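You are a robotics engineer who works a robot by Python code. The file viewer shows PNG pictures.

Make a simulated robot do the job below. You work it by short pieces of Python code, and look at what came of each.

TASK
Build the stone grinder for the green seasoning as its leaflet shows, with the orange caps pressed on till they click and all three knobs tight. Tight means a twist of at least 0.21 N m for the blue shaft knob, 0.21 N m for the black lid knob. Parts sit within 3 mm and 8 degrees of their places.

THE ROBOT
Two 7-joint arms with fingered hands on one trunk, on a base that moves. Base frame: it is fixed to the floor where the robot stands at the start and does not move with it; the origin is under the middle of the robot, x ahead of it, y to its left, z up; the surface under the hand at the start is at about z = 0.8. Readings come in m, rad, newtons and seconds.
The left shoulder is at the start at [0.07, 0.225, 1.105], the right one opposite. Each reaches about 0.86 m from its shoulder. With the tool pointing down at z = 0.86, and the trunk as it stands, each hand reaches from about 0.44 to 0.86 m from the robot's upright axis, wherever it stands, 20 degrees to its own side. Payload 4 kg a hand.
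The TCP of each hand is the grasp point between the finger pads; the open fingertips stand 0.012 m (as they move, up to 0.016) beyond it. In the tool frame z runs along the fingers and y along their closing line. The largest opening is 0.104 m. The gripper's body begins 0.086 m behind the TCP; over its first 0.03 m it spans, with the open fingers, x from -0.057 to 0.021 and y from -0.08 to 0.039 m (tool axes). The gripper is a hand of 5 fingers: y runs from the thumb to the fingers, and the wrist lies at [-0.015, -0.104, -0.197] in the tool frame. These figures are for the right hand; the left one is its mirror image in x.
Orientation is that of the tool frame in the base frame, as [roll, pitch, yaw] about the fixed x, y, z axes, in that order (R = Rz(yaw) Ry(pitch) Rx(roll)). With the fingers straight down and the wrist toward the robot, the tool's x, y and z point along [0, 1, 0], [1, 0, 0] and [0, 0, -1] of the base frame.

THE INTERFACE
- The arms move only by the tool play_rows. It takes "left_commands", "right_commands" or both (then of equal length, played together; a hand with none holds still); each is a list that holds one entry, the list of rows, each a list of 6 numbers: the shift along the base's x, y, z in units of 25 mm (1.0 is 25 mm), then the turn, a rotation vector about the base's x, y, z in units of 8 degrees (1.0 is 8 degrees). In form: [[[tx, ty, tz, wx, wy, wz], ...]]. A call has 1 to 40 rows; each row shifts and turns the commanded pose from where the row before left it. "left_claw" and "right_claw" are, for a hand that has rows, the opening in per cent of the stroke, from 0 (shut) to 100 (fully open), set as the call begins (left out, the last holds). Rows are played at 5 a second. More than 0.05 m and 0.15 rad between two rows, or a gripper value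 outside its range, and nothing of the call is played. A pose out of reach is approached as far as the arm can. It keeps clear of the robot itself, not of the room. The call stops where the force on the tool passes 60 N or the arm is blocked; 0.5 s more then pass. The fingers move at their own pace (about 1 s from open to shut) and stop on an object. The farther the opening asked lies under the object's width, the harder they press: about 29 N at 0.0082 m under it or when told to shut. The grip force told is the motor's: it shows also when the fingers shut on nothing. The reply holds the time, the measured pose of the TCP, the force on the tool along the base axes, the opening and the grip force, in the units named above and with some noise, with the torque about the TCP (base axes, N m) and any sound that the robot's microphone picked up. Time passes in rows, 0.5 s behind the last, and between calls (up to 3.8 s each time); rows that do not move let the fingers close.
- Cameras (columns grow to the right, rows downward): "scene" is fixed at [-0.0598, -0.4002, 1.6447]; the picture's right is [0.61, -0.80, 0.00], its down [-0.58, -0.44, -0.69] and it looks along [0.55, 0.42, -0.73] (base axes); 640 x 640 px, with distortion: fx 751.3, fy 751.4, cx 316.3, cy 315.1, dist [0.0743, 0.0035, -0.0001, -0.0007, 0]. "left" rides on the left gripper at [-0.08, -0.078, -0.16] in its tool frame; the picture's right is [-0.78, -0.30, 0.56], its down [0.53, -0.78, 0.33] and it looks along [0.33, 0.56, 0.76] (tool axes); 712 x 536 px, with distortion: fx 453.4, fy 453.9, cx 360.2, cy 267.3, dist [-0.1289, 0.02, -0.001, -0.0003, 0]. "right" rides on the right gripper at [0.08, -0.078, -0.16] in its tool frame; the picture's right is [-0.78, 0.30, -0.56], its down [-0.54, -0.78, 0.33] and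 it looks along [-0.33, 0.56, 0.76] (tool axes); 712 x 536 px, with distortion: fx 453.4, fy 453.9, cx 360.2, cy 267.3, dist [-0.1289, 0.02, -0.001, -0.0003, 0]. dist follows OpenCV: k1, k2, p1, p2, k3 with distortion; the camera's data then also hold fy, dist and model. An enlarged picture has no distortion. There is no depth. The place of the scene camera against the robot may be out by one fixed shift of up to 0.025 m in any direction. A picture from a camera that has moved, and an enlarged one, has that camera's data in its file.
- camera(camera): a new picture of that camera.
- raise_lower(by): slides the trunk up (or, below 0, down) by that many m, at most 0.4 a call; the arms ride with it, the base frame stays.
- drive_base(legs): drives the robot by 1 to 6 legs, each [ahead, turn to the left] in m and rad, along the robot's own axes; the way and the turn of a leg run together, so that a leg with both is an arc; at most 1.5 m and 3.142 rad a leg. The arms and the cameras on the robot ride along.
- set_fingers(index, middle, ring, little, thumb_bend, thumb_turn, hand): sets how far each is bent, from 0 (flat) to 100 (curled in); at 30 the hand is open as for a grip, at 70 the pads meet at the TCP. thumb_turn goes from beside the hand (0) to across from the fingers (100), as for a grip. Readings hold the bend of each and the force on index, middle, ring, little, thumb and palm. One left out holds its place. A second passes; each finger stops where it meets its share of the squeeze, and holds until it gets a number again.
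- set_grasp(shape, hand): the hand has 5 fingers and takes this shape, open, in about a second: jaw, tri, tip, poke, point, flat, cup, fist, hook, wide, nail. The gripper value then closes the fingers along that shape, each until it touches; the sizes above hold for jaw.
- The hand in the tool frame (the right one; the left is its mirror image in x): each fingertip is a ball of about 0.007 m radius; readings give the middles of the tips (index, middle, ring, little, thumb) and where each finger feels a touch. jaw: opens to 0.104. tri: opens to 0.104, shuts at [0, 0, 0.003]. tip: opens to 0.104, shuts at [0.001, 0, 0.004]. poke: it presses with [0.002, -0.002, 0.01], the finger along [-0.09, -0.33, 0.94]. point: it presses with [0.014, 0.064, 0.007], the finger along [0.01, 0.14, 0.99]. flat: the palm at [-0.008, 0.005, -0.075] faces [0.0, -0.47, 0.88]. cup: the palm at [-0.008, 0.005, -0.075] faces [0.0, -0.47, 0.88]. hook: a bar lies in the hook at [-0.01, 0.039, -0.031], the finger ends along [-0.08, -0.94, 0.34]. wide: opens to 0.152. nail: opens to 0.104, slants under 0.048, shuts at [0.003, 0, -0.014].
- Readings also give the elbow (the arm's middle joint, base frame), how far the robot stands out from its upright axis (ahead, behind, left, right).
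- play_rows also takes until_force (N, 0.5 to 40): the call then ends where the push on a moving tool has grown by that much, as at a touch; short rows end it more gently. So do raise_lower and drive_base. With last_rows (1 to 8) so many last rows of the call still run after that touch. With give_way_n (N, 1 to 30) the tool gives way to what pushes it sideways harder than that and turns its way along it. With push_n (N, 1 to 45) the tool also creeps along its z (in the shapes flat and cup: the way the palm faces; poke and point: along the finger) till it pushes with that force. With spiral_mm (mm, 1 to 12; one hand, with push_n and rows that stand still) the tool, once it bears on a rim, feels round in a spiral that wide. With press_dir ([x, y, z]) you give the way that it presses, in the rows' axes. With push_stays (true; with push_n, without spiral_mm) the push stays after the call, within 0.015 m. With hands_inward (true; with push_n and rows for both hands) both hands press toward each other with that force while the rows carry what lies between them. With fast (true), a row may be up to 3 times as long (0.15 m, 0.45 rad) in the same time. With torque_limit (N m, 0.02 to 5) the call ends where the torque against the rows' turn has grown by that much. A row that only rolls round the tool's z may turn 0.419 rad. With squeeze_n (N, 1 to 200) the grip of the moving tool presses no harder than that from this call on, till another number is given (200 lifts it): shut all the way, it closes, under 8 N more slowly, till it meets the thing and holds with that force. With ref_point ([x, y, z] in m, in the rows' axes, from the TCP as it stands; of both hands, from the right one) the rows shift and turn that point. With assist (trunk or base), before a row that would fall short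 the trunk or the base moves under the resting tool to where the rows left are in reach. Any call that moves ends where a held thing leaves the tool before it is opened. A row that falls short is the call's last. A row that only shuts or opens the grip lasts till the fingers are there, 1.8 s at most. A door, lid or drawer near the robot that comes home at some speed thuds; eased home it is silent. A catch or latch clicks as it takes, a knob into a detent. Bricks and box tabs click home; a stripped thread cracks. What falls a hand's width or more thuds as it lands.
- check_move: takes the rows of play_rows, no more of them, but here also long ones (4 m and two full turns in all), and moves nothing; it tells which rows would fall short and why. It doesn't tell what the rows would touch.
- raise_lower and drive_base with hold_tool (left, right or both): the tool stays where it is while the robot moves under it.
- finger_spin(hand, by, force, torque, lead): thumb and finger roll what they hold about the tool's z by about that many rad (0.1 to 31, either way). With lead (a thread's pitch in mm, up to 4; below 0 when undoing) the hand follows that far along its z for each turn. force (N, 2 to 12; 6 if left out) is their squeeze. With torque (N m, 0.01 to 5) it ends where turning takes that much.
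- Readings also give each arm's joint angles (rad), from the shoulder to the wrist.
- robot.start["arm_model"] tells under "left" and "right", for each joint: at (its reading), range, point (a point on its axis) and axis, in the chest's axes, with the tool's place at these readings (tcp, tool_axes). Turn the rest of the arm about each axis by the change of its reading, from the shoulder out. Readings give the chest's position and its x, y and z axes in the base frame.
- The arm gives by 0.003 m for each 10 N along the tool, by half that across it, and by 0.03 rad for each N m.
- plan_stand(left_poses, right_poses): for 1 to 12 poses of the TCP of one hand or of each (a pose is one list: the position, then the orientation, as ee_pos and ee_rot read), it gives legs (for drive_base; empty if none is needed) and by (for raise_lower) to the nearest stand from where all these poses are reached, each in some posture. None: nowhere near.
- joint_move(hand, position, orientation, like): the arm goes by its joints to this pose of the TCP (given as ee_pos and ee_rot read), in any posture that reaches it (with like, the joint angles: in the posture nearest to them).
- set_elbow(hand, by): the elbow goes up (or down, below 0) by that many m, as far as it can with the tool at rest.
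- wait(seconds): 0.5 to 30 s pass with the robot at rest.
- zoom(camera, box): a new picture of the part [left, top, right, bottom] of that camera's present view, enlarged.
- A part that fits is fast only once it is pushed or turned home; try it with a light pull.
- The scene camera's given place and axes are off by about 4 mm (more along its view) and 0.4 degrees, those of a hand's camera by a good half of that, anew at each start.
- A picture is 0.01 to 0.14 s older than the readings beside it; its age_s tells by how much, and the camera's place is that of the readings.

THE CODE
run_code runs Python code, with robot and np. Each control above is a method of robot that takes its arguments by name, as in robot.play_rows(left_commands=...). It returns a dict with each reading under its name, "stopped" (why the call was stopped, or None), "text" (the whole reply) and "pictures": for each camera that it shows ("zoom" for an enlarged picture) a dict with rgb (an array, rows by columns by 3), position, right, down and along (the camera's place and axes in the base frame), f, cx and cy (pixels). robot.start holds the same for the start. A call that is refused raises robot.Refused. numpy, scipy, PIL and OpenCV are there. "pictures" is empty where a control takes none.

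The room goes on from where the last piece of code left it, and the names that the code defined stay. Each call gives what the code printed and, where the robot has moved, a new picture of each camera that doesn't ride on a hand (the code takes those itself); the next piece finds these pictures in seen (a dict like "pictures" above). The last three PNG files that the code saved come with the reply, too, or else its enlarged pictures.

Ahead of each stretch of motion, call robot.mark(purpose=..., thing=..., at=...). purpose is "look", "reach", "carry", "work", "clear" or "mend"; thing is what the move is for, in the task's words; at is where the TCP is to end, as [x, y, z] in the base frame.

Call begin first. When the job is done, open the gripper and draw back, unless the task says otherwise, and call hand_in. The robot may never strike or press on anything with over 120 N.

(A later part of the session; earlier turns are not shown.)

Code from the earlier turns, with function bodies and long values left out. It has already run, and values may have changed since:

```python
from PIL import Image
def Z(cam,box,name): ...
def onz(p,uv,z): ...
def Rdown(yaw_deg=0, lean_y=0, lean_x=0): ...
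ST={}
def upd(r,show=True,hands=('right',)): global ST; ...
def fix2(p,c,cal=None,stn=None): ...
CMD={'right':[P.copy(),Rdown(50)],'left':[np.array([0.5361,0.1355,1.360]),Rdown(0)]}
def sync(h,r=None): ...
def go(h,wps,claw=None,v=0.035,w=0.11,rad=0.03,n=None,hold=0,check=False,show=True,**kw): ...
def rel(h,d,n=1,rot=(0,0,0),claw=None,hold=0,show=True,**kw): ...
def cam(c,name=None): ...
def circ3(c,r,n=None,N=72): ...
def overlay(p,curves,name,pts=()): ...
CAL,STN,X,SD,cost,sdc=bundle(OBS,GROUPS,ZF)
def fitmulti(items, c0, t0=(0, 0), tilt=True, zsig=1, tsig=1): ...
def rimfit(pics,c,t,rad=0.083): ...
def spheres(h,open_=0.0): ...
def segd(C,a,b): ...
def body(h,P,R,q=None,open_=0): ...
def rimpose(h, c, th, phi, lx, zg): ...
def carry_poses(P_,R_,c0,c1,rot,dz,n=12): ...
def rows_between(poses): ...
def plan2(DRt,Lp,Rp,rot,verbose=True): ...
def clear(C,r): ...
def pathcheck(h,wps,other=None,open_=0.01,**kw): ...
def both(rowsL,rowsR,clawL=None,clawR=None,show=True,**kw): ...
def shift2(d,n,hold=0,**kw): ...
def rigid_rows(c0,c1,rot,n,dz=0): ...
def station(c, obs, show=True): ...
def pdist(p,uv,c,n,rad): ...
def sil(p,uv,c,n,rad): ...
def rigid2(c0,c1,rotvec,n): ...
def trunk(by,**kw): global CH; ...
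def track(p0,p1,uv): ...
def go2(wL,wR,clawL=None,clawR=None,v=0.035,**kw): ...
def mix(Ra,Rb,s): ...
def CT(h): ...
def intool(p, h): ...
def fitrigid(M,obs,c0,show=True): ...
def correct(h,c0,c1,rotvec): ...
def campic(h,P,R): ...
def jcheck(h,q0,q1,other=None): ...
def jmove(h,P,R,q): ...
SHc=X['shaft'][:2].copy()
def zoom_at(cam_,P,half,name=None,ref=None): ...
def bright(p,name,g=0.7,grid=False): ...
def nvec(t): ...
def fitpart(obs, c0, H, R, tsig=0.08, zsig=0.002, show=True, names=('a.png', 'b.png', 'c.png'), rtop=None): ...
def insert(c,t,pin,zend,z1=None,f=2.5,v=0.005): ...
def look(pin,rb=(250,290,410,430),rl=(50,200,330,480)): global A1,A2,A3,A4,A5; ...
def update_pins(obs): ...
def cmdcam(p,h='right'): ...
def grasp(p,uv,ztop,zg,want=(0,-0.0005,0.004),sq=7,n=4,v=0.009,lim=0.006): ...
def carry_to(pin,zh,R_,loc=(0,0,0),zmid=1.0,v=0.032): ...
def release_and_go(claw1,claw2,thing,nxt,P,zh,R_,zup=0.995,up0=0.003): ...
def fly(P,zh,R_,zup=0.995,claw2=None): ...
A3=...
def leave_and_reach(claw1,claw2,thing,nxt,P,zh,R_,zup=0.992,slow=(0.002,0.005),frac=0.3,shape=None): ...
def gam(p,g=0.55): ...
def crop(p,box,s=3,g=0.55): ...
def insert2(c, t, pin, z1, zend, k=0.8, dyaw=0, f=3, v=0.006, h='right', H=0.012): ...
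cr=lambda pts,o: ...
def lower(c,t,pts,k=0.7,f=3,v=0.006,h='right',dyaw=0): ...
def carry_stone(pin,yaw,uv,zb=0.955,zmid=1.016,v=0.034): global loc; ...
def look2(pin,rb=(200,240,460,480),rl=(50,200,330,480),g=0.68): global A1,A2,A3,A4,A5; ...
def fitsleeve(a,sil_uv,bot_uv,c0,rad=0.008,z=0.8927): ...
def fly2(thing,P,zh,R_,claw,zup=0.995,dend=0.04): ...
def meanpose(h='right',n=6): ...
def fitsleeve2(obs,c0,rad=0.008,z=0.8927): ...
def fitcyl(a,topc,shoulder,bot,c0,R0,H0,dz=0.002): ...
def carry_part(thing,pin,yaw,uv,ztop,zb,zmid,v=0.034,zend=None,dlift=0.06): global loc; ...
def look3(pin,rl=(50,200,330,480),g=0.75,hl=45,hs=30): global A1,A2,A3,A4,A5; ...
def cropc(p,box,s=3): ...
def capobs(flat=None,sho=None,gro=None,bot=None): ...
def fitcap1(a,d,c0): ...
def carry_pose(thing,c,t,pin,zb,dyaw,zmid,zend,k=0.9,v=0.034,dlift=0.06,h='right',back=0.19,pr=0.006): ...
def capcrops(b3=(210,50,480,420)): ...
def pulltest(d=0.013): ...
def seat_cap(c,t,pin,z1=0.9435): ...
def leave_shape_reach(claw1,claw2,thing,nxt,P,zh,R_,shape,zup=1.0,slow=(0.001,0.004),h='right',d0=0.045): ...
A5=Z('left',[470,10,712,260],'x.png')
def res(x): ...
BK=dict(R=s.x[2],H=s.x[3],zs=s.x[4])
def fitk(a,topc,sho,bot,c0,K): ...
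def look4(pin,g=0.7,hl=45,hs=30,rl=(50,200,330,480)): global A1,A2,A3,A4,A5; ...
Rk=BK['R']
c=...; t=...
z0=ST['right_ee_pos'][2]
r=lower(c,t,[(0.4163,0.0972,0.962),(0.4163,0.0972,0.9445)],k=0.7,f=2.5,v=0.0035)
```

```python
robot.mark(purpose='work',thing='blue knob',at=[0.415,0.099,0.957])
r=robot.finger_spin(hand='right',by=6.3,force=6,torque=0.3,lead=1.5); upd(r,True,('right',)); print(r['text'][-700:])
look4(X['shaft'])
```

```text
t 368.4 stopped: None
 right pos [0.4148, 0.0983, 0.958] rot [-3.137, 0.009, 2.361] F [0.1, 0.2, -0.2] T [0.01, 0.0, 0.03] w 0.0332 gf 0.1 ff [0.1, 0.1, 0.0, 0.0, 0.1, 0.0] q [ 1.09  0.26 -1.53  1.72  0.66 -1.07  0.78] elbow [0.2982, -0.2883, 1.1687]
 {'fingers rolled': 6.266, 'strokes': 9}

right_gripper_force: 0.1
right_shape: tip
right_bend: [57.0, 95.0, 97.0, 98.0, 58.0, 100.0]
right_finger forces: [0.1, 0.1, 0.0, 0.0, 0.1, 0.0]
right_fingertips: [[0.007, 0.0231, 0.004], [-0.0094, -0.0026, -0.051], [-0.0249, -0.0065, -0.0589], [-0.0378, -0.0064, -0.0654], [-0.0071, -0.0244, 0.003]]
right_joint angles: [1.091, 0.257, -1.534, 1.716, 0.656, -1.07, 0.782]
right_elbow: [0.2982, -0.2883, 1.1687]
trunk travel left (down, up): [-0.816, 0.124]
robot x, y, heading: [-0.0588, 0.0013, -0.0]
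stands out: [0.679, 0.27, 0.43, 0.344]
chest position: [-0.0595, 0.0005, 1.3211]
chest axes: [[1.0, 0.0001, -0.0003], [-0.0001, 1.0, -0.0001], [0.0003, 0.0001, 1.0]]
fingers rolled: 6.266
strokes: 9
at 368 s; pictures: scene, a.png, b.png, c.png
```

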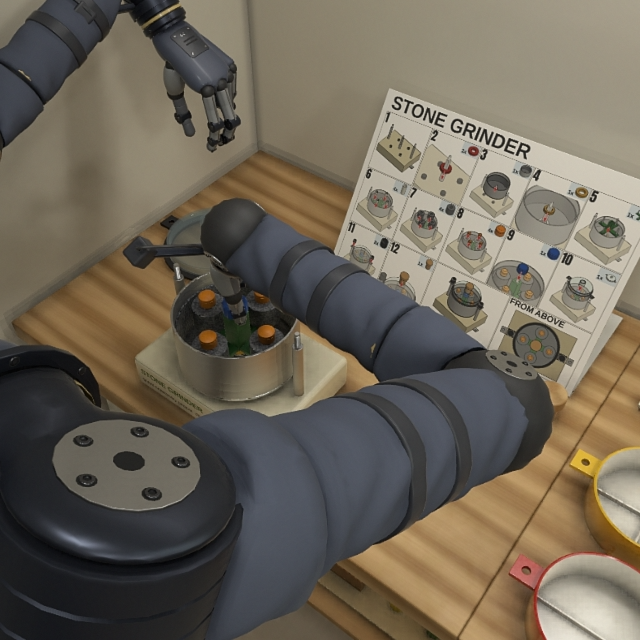

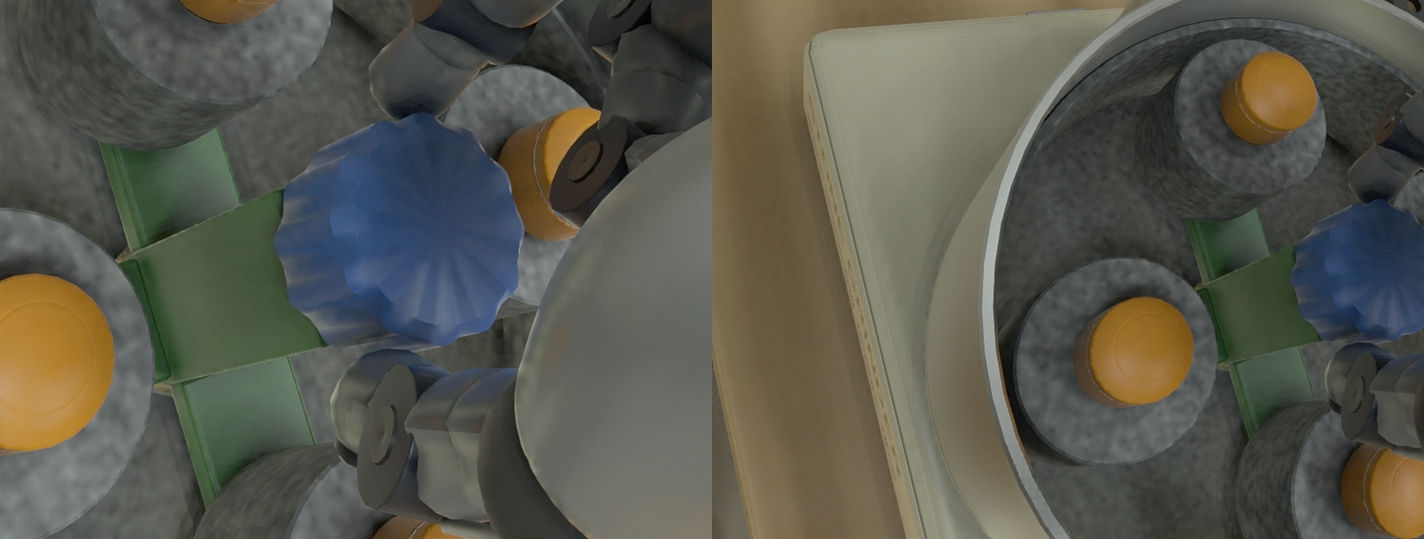

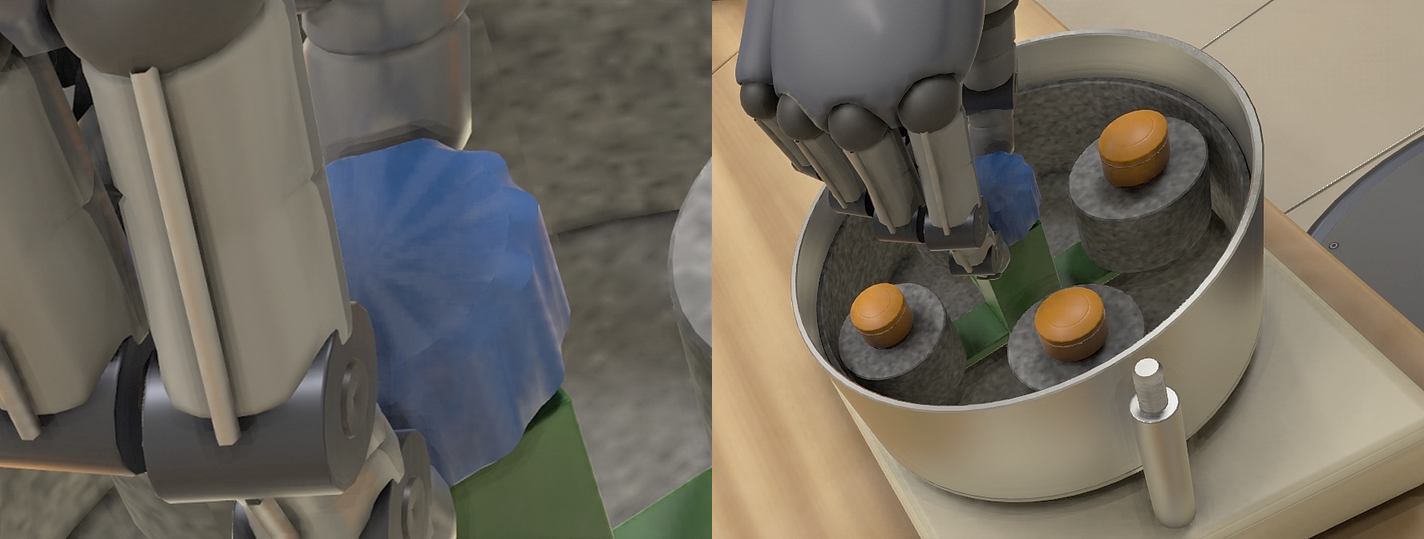

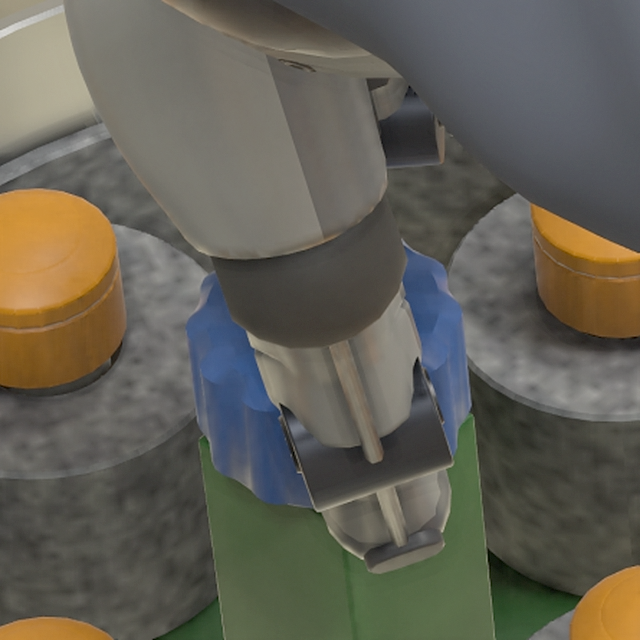

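```python
r=robot.finger_spin(hand='right',by=20,force=6,torque=0.3,lead=1.6); upd(r,True,('right',)); print(r['text'][-400:])
look4(X['shaft'])
```

```text
t 454.4 stopped: None
 right pos [0.4259, 0.084, 0.9581] rot [-3.128, -0.001, 1.935] F [-0.8, -0.1, 0.0] T [0.03, -0.02, -0.02] w 0.0594 gf 0.1 ff [0.0, 0.0, 0.0, 0.0, 0.0, 0.1] q [ 0.84  0.18 -1.29  1.72  0.34 -1.41  0.99] elbow [0.2585, -0.2643, 1.1059]
 {'right_mean force': [0.39, -1.13, 0.34], 'fingers rolled': 13.369, 'strokes': 18}
34]]
right_joint angles: [0.845, 0.176, -1.286, 1.721, 0.342, -1.414, 0.993]
right_elbow: [0.2585, -0.2643, 1.1059]
trunk travel left (down, up): [-0.816, 0.124]
robot x, y, heading: [-0.0588, 0.0013, -0.0]
stands out: [0.679, 0.27, 0.43, 0.324]
chest position: [-0.0613, 0.0012, 1.3226]
chest axes: [[1.0, 0.0, -0.0001], [0.0, 1.0, -0.0001], [0.0001, 0.0001, 1.0]]
fingers rolled: 13.369
strokes: 18
at 454 s; pictures: scene, a.png, b.png, c.png
```

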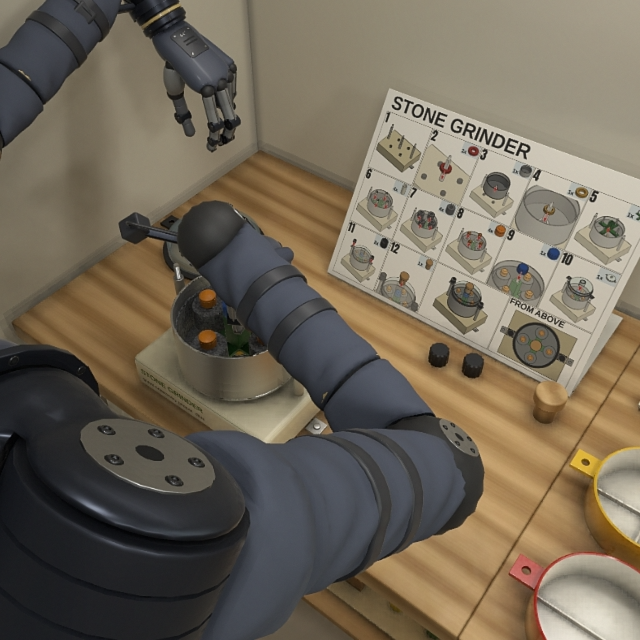

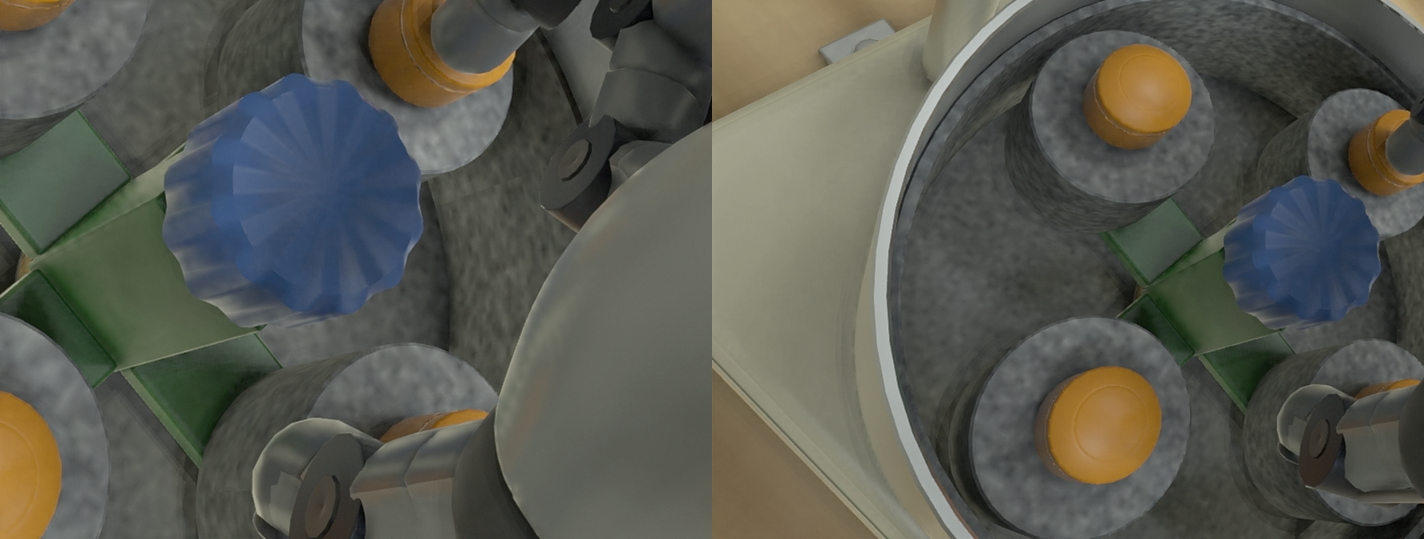

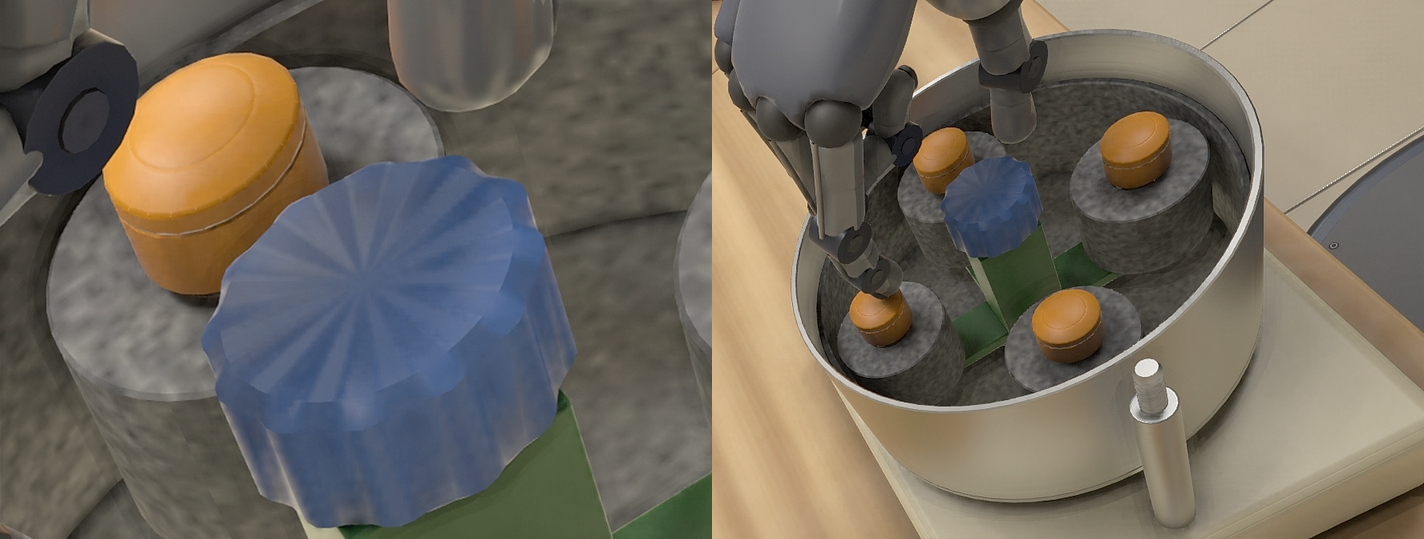

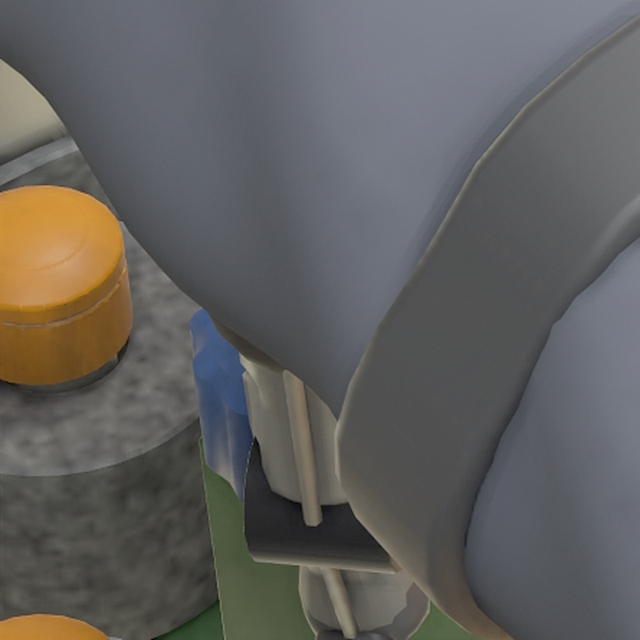

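```python
print(r['text']); print({k:v for k,v in r.items() if not k.startswith('left') and not k.startswith('right') and k not in('text','pictures')})
```

```text
t: 454.4
left_ee_pos: [0.5556, 0.268, 1.0702]
left_ee_rot: [-3.14, 0.001, 0.037]
left_force: [0.1, 0.1, 0.4]
left_mean force: [0.01, 0.03, -0.05]
left_ft_torque: [0.0, 0.01, -0.02]
left_grip_width: 0.032
left_gripper_force: 0.0
left_shape: tri
left_bend: [58.0, 58.0, 95.0, 96.0, 57.0, 100.0]
left_finger forces: [0.0, 0.0, 0.1, 0.1, 0.0, 0.1]
left_fingertips: [[-0.0096, 0.0233, 0.0038], [0.0073, 0.0227, 0.0037], [0.0247, -0.006, -0.0567], [0.0348, -0.0078, -0.0621], [0.0003, -0.0243, 0.0033]]
left_joint angles: [0.979, 0.422, -0.25, 1.018, 1.155, -1.866, -1.33]
left_elbow: [0.2726, 0.3561, 1.1674]
right_ee_pos: [0.4259, 0.084, 0.9581]
right_ee_rot: [-3.128, -0.001, 1.935]
right_force: [-0.8, -0.1, 0.0]
right_mean force: [0.39, -1.13, 0.34]
right_ft_torque: [0.03, -0.02, -0.02]
right_grip_width: 0.0594
right_gripper_force: 0.1
right_shape: tip
right_bend: [47.0, 93.0, 95.0, 97.0, 47.0, 100.0]
right_finger forces: [0.0, 0.0, 0.0, 0.0, 0.0, 0.1]
right_fingertips: [[-0.0003, 0.0358, 0.0044], [-0.0087, -0.0042, -0.0471], [-0.0251, -0.0067, -0.0547], [-0.0369, -0.0077, -0.0618], [0.0003, -0.0373, 0.0034]]
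right_joint angles: [0.845, 0.176, -1.286, 1.721, 0.342, -1.414, 0.993]
right_elbow: [0.2585, -0.2643, 1.1059]
trunk travel left (down, up): [-0.816, 0.124]
robot x, y, heading: [-0.0588, 0.0013, -0.0]
stands out: [0.679, 0.27, 0.43, 0.324]
chest position: [-0.0613, 0.0012, 1.3226]
chest axes: [[1.0, 0.0, -0.0001], [0.0, 1.0, -0.0001], [0.0001, 0.0001, 1.0]]
fingers rolled: 13.369
strokes: 18
{'stopped': None, 't': 454.4, 'trunk travel left (down, up)': [-0.816, 0.124], 'robot x, y, heading': [-0.0588, 0.0013, -0.0], 'stands out': [0.679, 0.27, 0.43, 0.324], 'chest position': [-0.0613, 0.0012, 1.3226], 'chest axes': [[1.0, 0.0, -0.0001], [0.0, 1.0, -0.0001], [0.0001, 0.0001, 1.0]], 'fingers rolled': 13.369, 'strokes': 18}
at 454 s; pictures: none, as the robot has not moved
```

```python
c,t=fitpart([(A1,'R',{'topc':(326,192),'top':(Rk,[(212,150),(211,200),(243,100),(293,73),(346,80),(392,117),(418,168),(422,230),(400,282),(357,312),(302,312),(250,281)],BK['zs']-BK['H']),'bot':(Rk,[(165,175),(163,232),(192,290),(240,326)])}),(A5,'L',{'lm':{'postL':(434,368)}}),
  (A3,'L',{'topc':(362,283),'top':(Rk,[(202,340),(228,270),(290,205),(378,163),(460,156),(524,186),(543,240),(516,325),(440,392),(355,425),(272,428),(218,395)],BK['zs']-BK['H']),'bot':(Rk,[(577,350),(553,420),(485,485),(400,524),(320,526),(262,492)])})],np.r_[SHc,0.947],BK['H'],Rk,tsig=0.1,zsig=0.004)
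a=fix2(A3,'L')
for z in (0.944,0.945,0.946,0.947,0.948): print(z,onz(a,(568,399),z)[:2]-SHc)
K1=Z('right',[255,300,345,400],'x.png'); Image.fromarray(gam(K1,0.6)).save('a.png'); K2=zoom_at('left',np.r_[SHc+[0,0.01],0.945],22,'x.png'); Image.fromarray(gam(K2,0.6)).save('b.png'); K3=zoom_at('scene',np.r_[SHc+[-0.01,0.01],0.945],15,'x.png'); Image.fromarray(gam(K3,0.6)).save('c.png')
```

```text
bottom [0.4158 0.0959 0.9439] tilt [ 0.8 -0. ] sd [0.42 0.61 0.8 ] [0.4 0.3]
  R topc [0, -2] | R top [3, 0, 0, 2, 1, -1, -1, 0, 1, 1, -1, 0] | R bot [0, -1, -2, 1] | L lm [0, 0] | L topc [4, 4] | L top [0, -1, 0, -1, -1, 0, 0, 3, 1, -1, 0, 0] | L bot [1, 0, -2, 0, 0, 0]
0.944 [-0.0114  0.0116]
0.945 [-0.0112  0.0124]
0.946 [-0.0109  0.0132]
0.947 [-0.0107  0.0141]
0.948 [-0.0105  0.0149]
at 454 s; pictures: b.png, x.png, c.png
```

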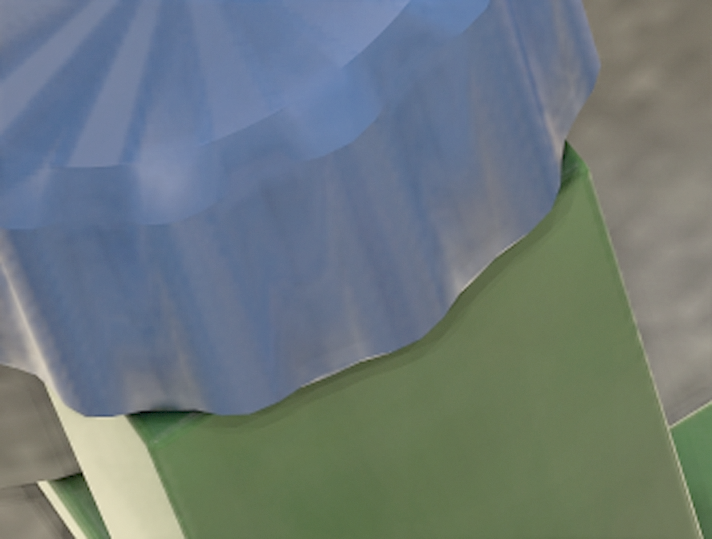

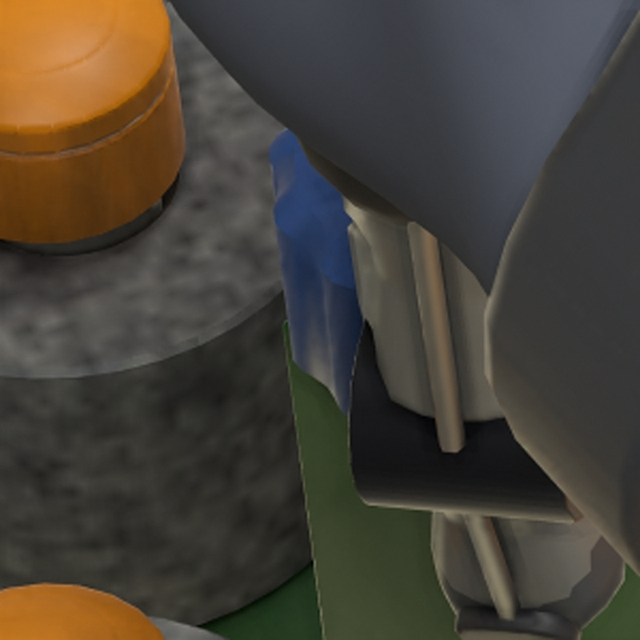

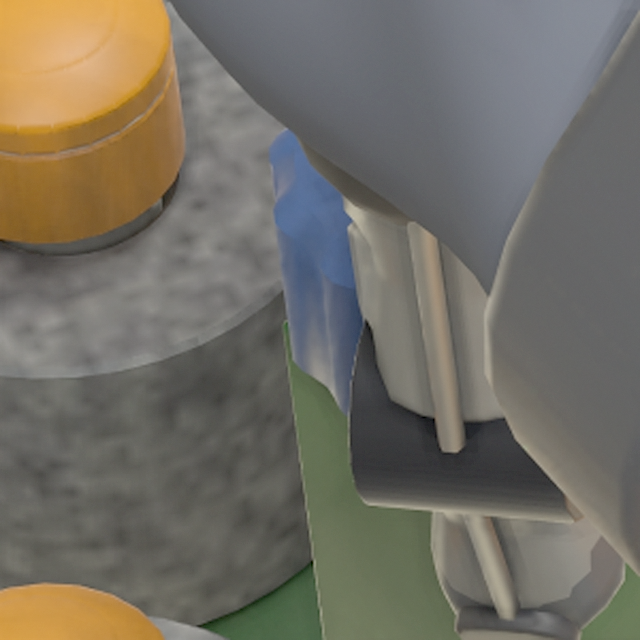

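```python
sync('right'); print(CMD['right'])
robot.mark(purpose='mend',thing='blue knob',at=[0.416,0.097,0.958])
R_=Rdown(60); p0=CMD['right'][0]
w=[(np.r_[p0[:2],p0[2]+0.012],None),(np.r_[SHc,0.983],R_)]
print(pathcheck('right',w,open_=0.05))
r=go('right',w,v=0.012,w=0.11,rad=0.008)
upd(robot.set_grasp(shape='tri',hand='right'),False,('right',))
r=go('right',[(np.r_[SHc,0.976],None)],v=0.003,claw=46,hold=2)
look4(X['shaft'])
```

```text
[array([0.4259, 0.084 , 0.9581]), array([[-0.3562,  0.9343, -0.0131],
       [ 0.9344,  0.3562, -0.0039],
       [ 0.001 , -0.0136, -0.9999]])]
({'wall': 0.3, 'pL': 0.1, 'pR': 0.04, 'sh': 0.041, 'margin': 0.56, 'err': -0.0002}, array([ 0.99,  0.27, -1.3 ,  1.7 ,  0.84, -1.1 ,  0.3 ]), array([ 0.282, -0.294,  1.144]), 9)
t 456.9 stopped: None
 right pos [0.4154, 0.0974, 0.9813] rot [-3.141, -0.002, 2.618] F [-0.1, 0.0, 1.0] T [-0.02, 0.0, 0.05] w 0.0594 gf 0.0 ff [0.0, 0.1, 0.0, 0.0, 0.1, 0.0] q [ 0.98  0.27 -1.31  1.7   0.84 -1.09  0.3 ] elbow [0.279, -0.2966, 1.1479]
 {"right joints allow a turn about the tool's z of": [1.571, -2.094]}
t 460.6 stopped: None
 right pos [0.4155, 0.0969, 0.9747] rot [-3.14, -0.001, 2.615] F [0.5, 0.1, -0.1] T [0.02, -0.01, 0.03] w 0.0482 gf 0.0 ff [0.0, 0.1, 0.0, 0.1, 0.0, 0.0] q [ 0.97  0.27 -1.32  1.69  0.83 -1.08  0.3 ] elbow [0.2809, -0.2958, 1.1428]
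 {'right_mean force': [0.13, -0.05, 0.08], "right joints allow a turn about the tool's z of": [1.571, -2.094]}
at 461 s; pictures: scene, a.png, b.png, c.png
```

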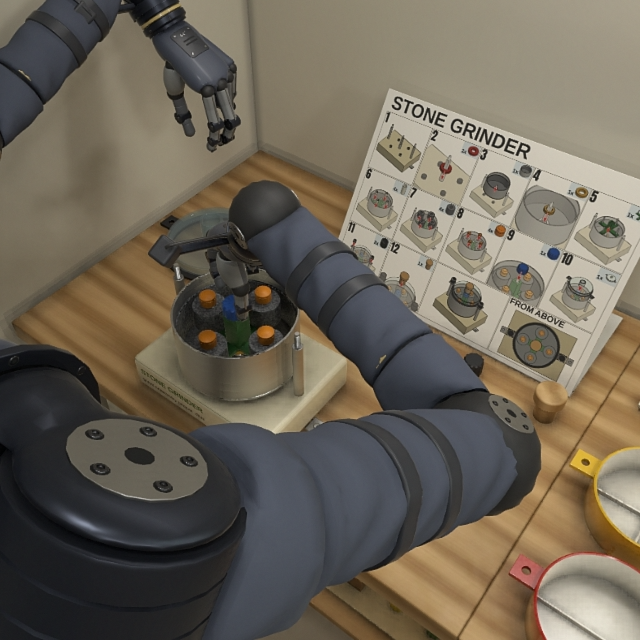

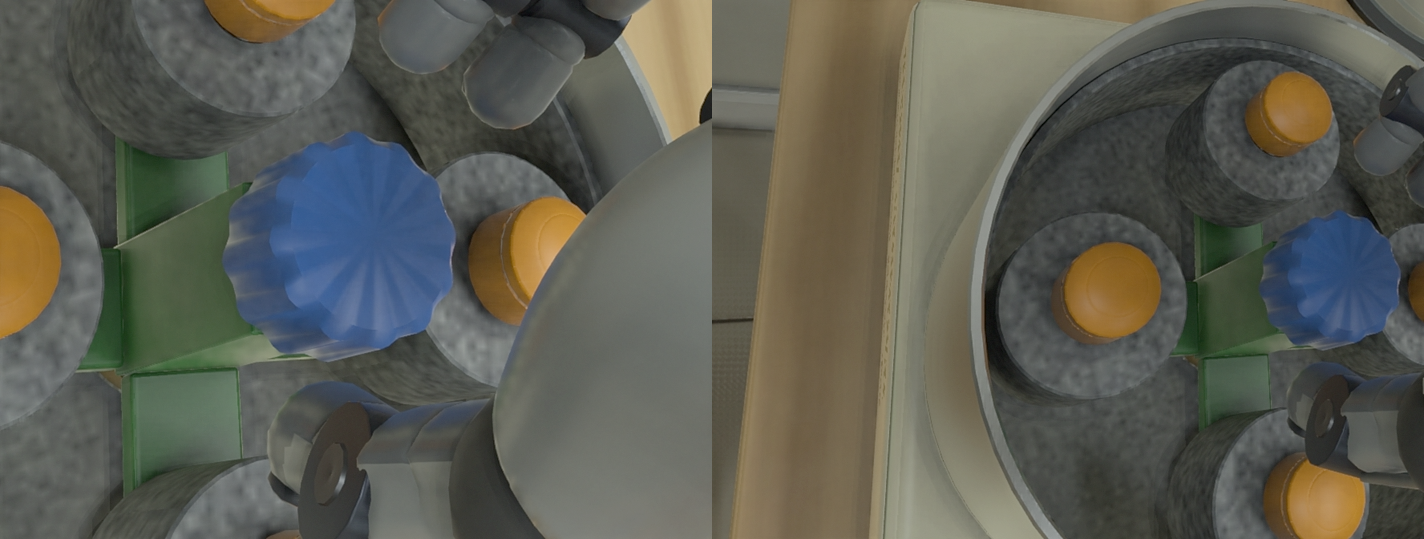

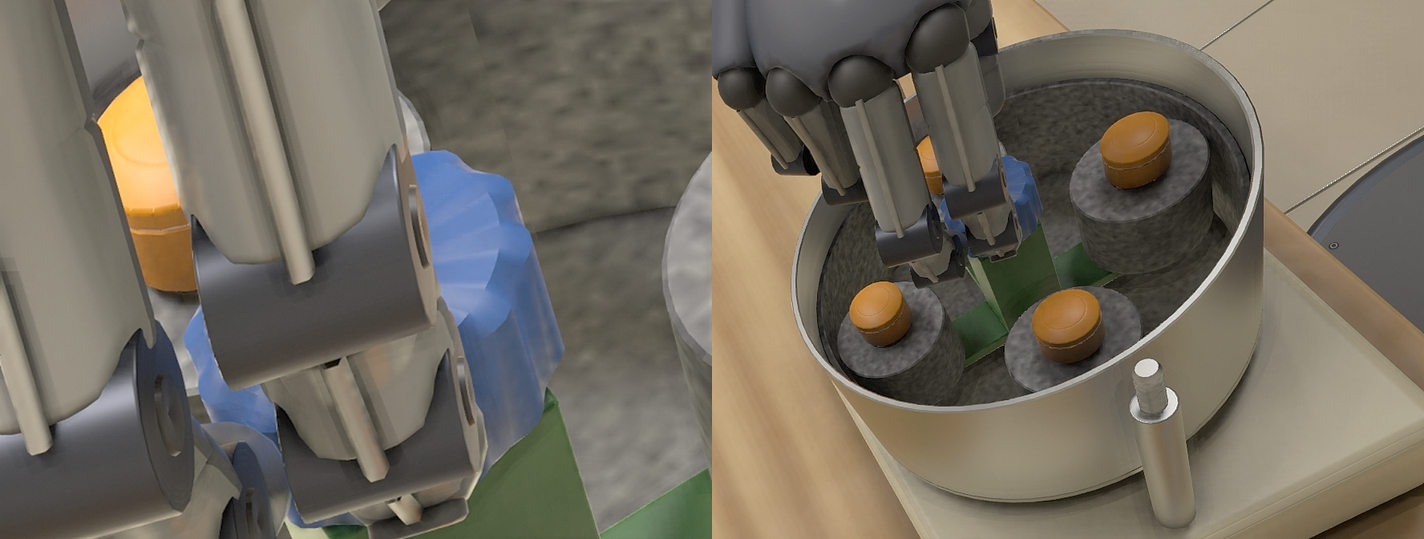

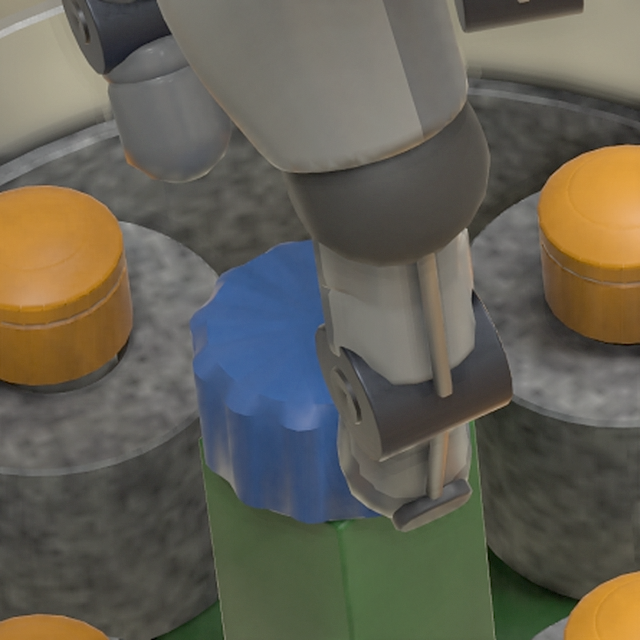

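```python
CMD['right'][0]=(CMD['right'][0]+np.array(ST['right_ee_pos'],float))/2
B=onz(cmdcam(A1),(372,243),0.9622); print(B,CMD['right'][0])
T=(B[:2]+SHc)/2
r=go('right',[(np.r_[T,0.968],None),(np.r_[T,0.958],None)],v=0.007,rad=0.003,show=False)
r=rel('right',[0,0,0],n=5,claw=0,squeeze_n=24); print(r['right_fingertips'])
G1=Z('right',[230,270,430,450],'x.png'); Image.fromarray(gam(G1,0.6)).save('a.png')
```

```text
[0.4162 0.0965 0.9622] [0.4159 0.097  0.9753]
t 464.6 stopped: None
 right pos [0.4171, 0.0969, 0.9575] rot [-3.14, -0.001, 2.615] F [2.0, -0.3, -0.1] T [0.01, -0.04, 0.02] w 0.0226 gf 16.9 ff [8.8, 8.6, 0.0, 0.1, 15.3, 0.0] q [ 0.95  0.27 -1.33  1.66  0.81 -1.04  0.28] elbow [0.2733, -0.295, 1.1372]
 {'right_mean force': [0.99, 0.42, 0.0], 'right_touch': [[0.0076, 0.015, 0.0043], [-0.0057, 0.0143, 0.0037], None, None, [0.0009, -0.0161, 0.0034]], "right joints allow a turn about the tool's z of": [1.571, -2.094]}
[[0.0091, 0.0193, 0.0039], [-0.0087, 0.0183, 0.0039], [-0.0247, -0.0058, -0.0644], [-0.0369, -0.0054, -0.0694], [0.0001, -0.02, 0.0034]]
at 465 s; pictures: scene, x.png, a.png
```

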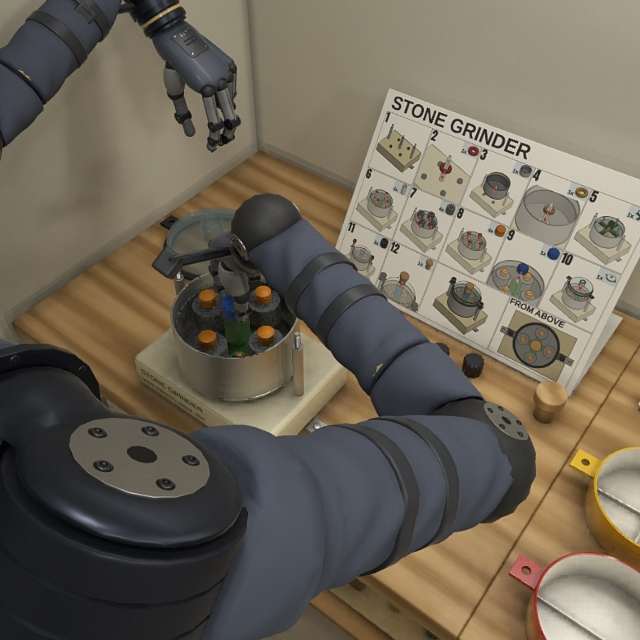

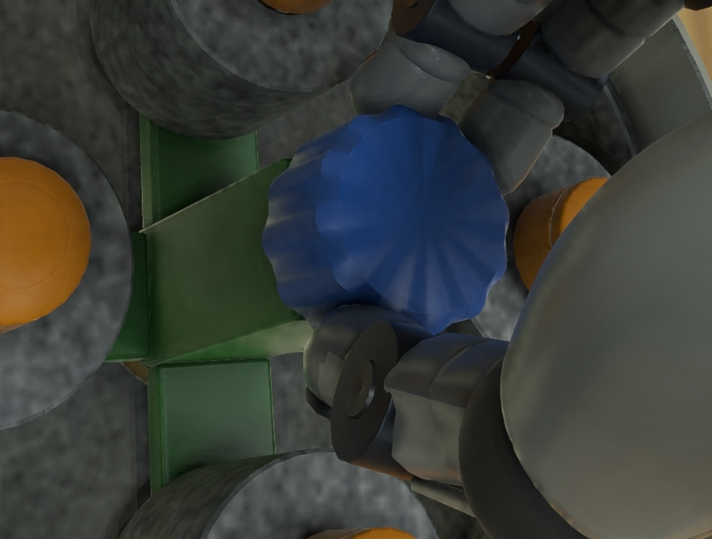

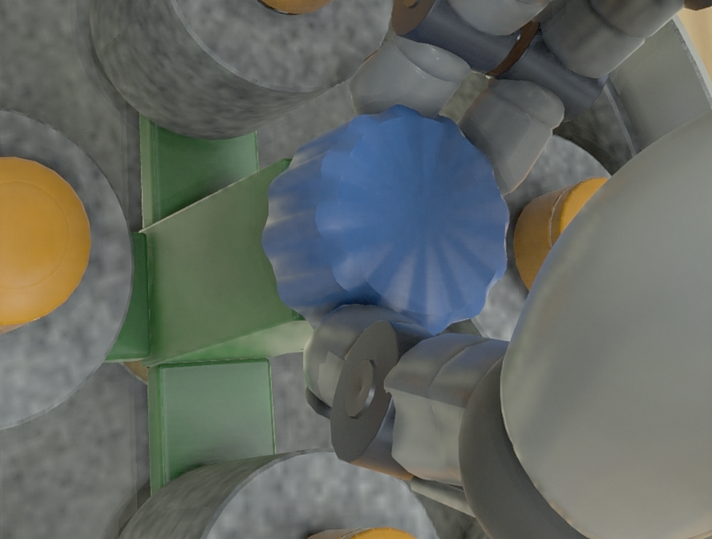

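```python
robot.mark(purpose='work',thing='blue knob',at=CMD['right'][0].round(3).tolist())
S0=zoom_at('scene',np.r_[SHc,0.955],20,'x.png'); L0=zoom_at('left',np.r_[SHc,0.955],35,'x.png')
r=rel('right',[0,0,0],n=35,rot=(0,0,-70),torque_limit=0.3)
print('yaw now',np.degrees(r['right_ee_rot'][2])-90, r['right_fingertips'],r.get('heard'))
G2=Z('right',[230,270,430,450],'x.png'); L1=zoom_at('left',np.r_[SHc,0.955],35,'x.png')
Image.fromarray(np.hstack([gam(G1,0.6),gam(G2,0.6)])).save('a.png');Image.fromarray(np.hstack([gam(L0,0.7),gam(L1,0.7)])).save('b.png')
```

```text
t 468.2 stopped: stopped in row 11 (right hand): the torque grew by the amount asked; the commanded pose is now the measured one
 right pos [0.4147, 0.0967, 0.9584] rot [3.136, -0.005, 2.285] F [-0.6, 0.7, 0.6] T [0.04, -0.05, 0.27] w 0.0204 gf 24.3 ff [14.9, 10.4, 0.0, 0.1, 22.2, 0.0] q [ 0.87  0.22 -1.29  1.73  0.52 -1.21  0.67] elbow [0.2603, -0.2809, 1.1161]
 {'right_touch': [[0.0077, 0.0138, 0.0041], [-0.0077, 0.014, 0.0036], None, None, [0.0007, -0.0151, 0.0035]], "right joints allow a turn about the tool's z of": [1.222, -2.269], 'stopped in row 11 (right hand)': 'the torque grew by the amount asked; the commanded pose is now the measured one'}
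yaw now 40.92085618739313 [[0.0093, 0.0169, 0.0035], [-0.0087, 0.0183, 0.0039], [-0.0246, -0.0047, -0.0653], [-0.0371, -0.0053, -0.0705], [0.0004, -0.0193, 0.0033]] None
at 468 s; pictures: scene, x.png, a.png, b.png
```

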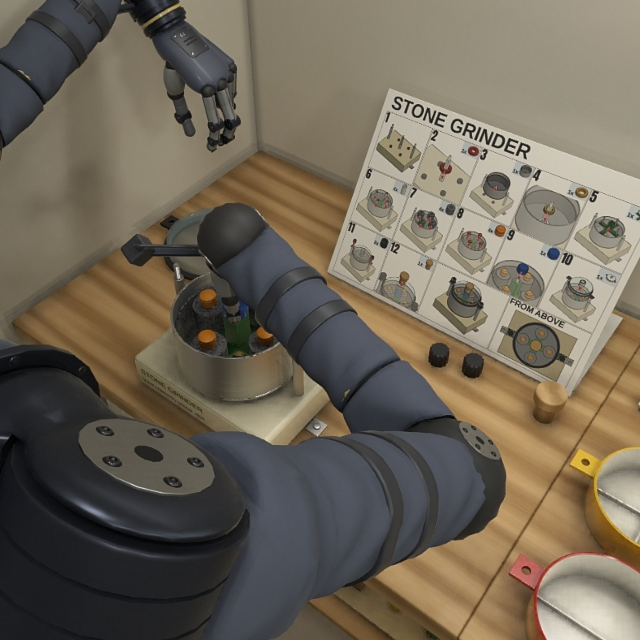

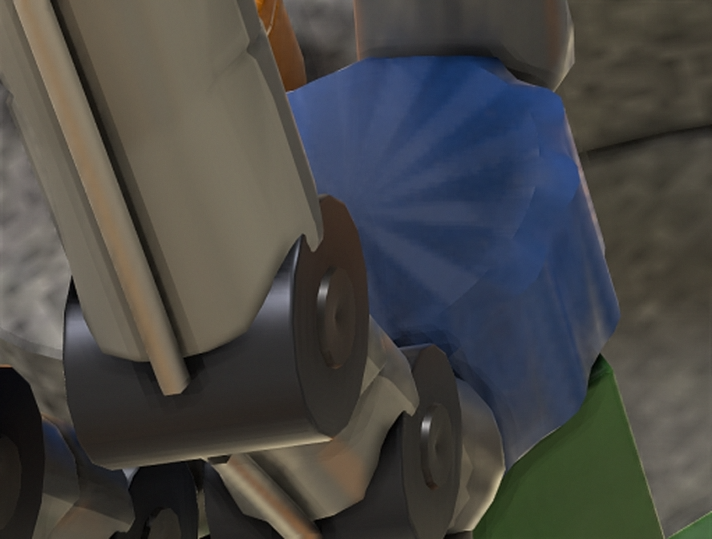

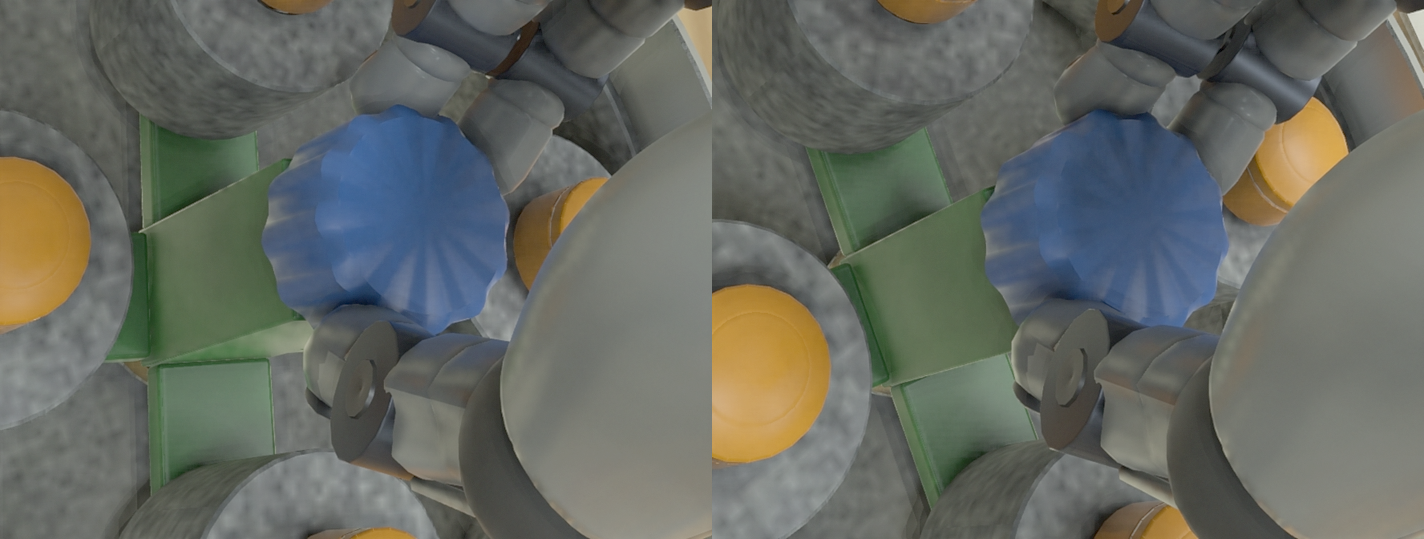

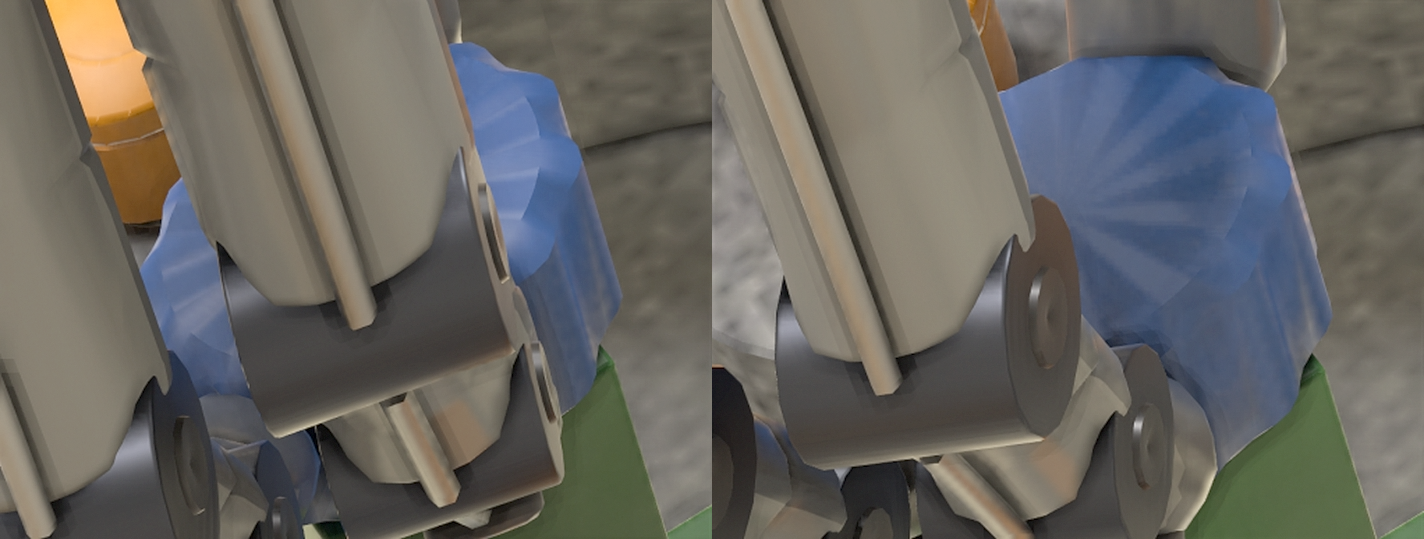

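```python
sync('right')
r=rel('right',[0,0,0],n=4,rot=(0,0,-4),hold=2)
print('yaw now',np.degrees(r['right_ee_rot'][2])-90,r.get('heard'))
L2=zoom_at('left',np.r_[SHc,0.955],35,'x.png');Image.fromarray(np.hstack([gam(L1,0.7),gam(L2,0.7)])).save('b.png')
```

```text
t 469.4 stopped: None
 right pos [0.4145, 0.0971, 0.9585] rot [3.135, -0.006, 2.217] F [-2.0, 1.5, 0.3] T [0.02, -0.01, 0.39] w 0.0204 gf 24.0 ff [15.6, 10.9, 0.1, 0.1, 23.0, 0.0] q [ 0.85  0.21 -1.29  1.74  0.46 -1.25  0.74] elbow [0.2578, -0.2762, 1.1125]
 {'right_mean force': [-1.78, 1.16, -0.32], 'right_touch': [[0.0074, 0.0135, 0.0032], [-0.0067, 0.0142, 0.004], None, None, [0.0003, -0.0153, 0.0026]], "right joints allow a turn about the tool's z of": [1.222, -2.443]}
yaw now 37.02474318050352 None
at 469 s; pictures: scene, x.png, b.png
```

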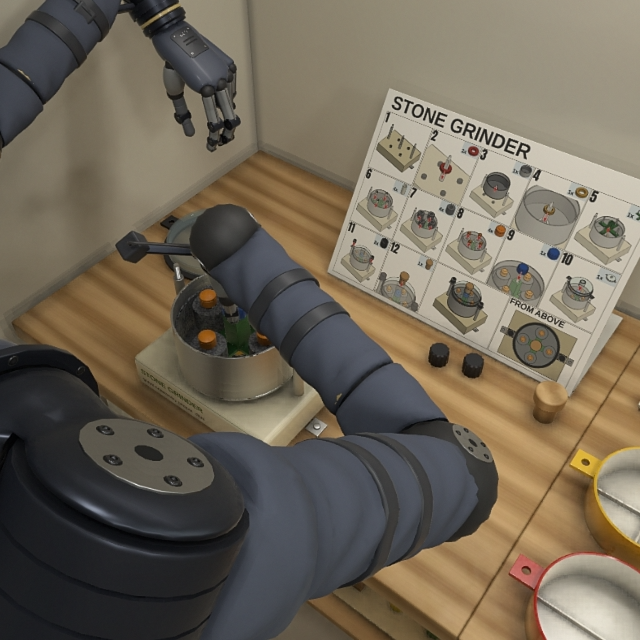

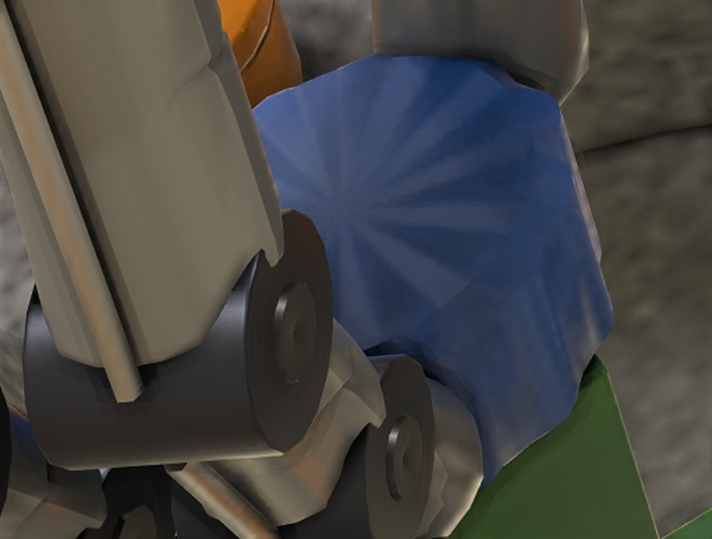

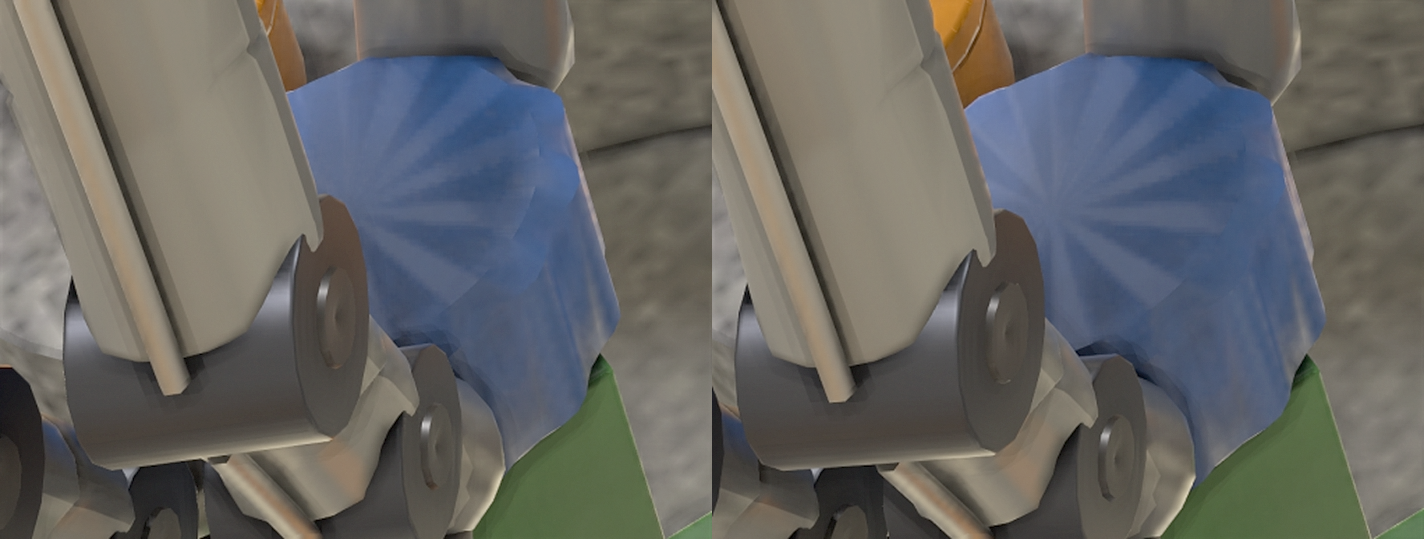

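```python
LF=cam('left','a.png'); SL=Z('scene',[150,195,280,290],'b.png')
```

```text
at 469 s; pictures: a.png, b.png
```

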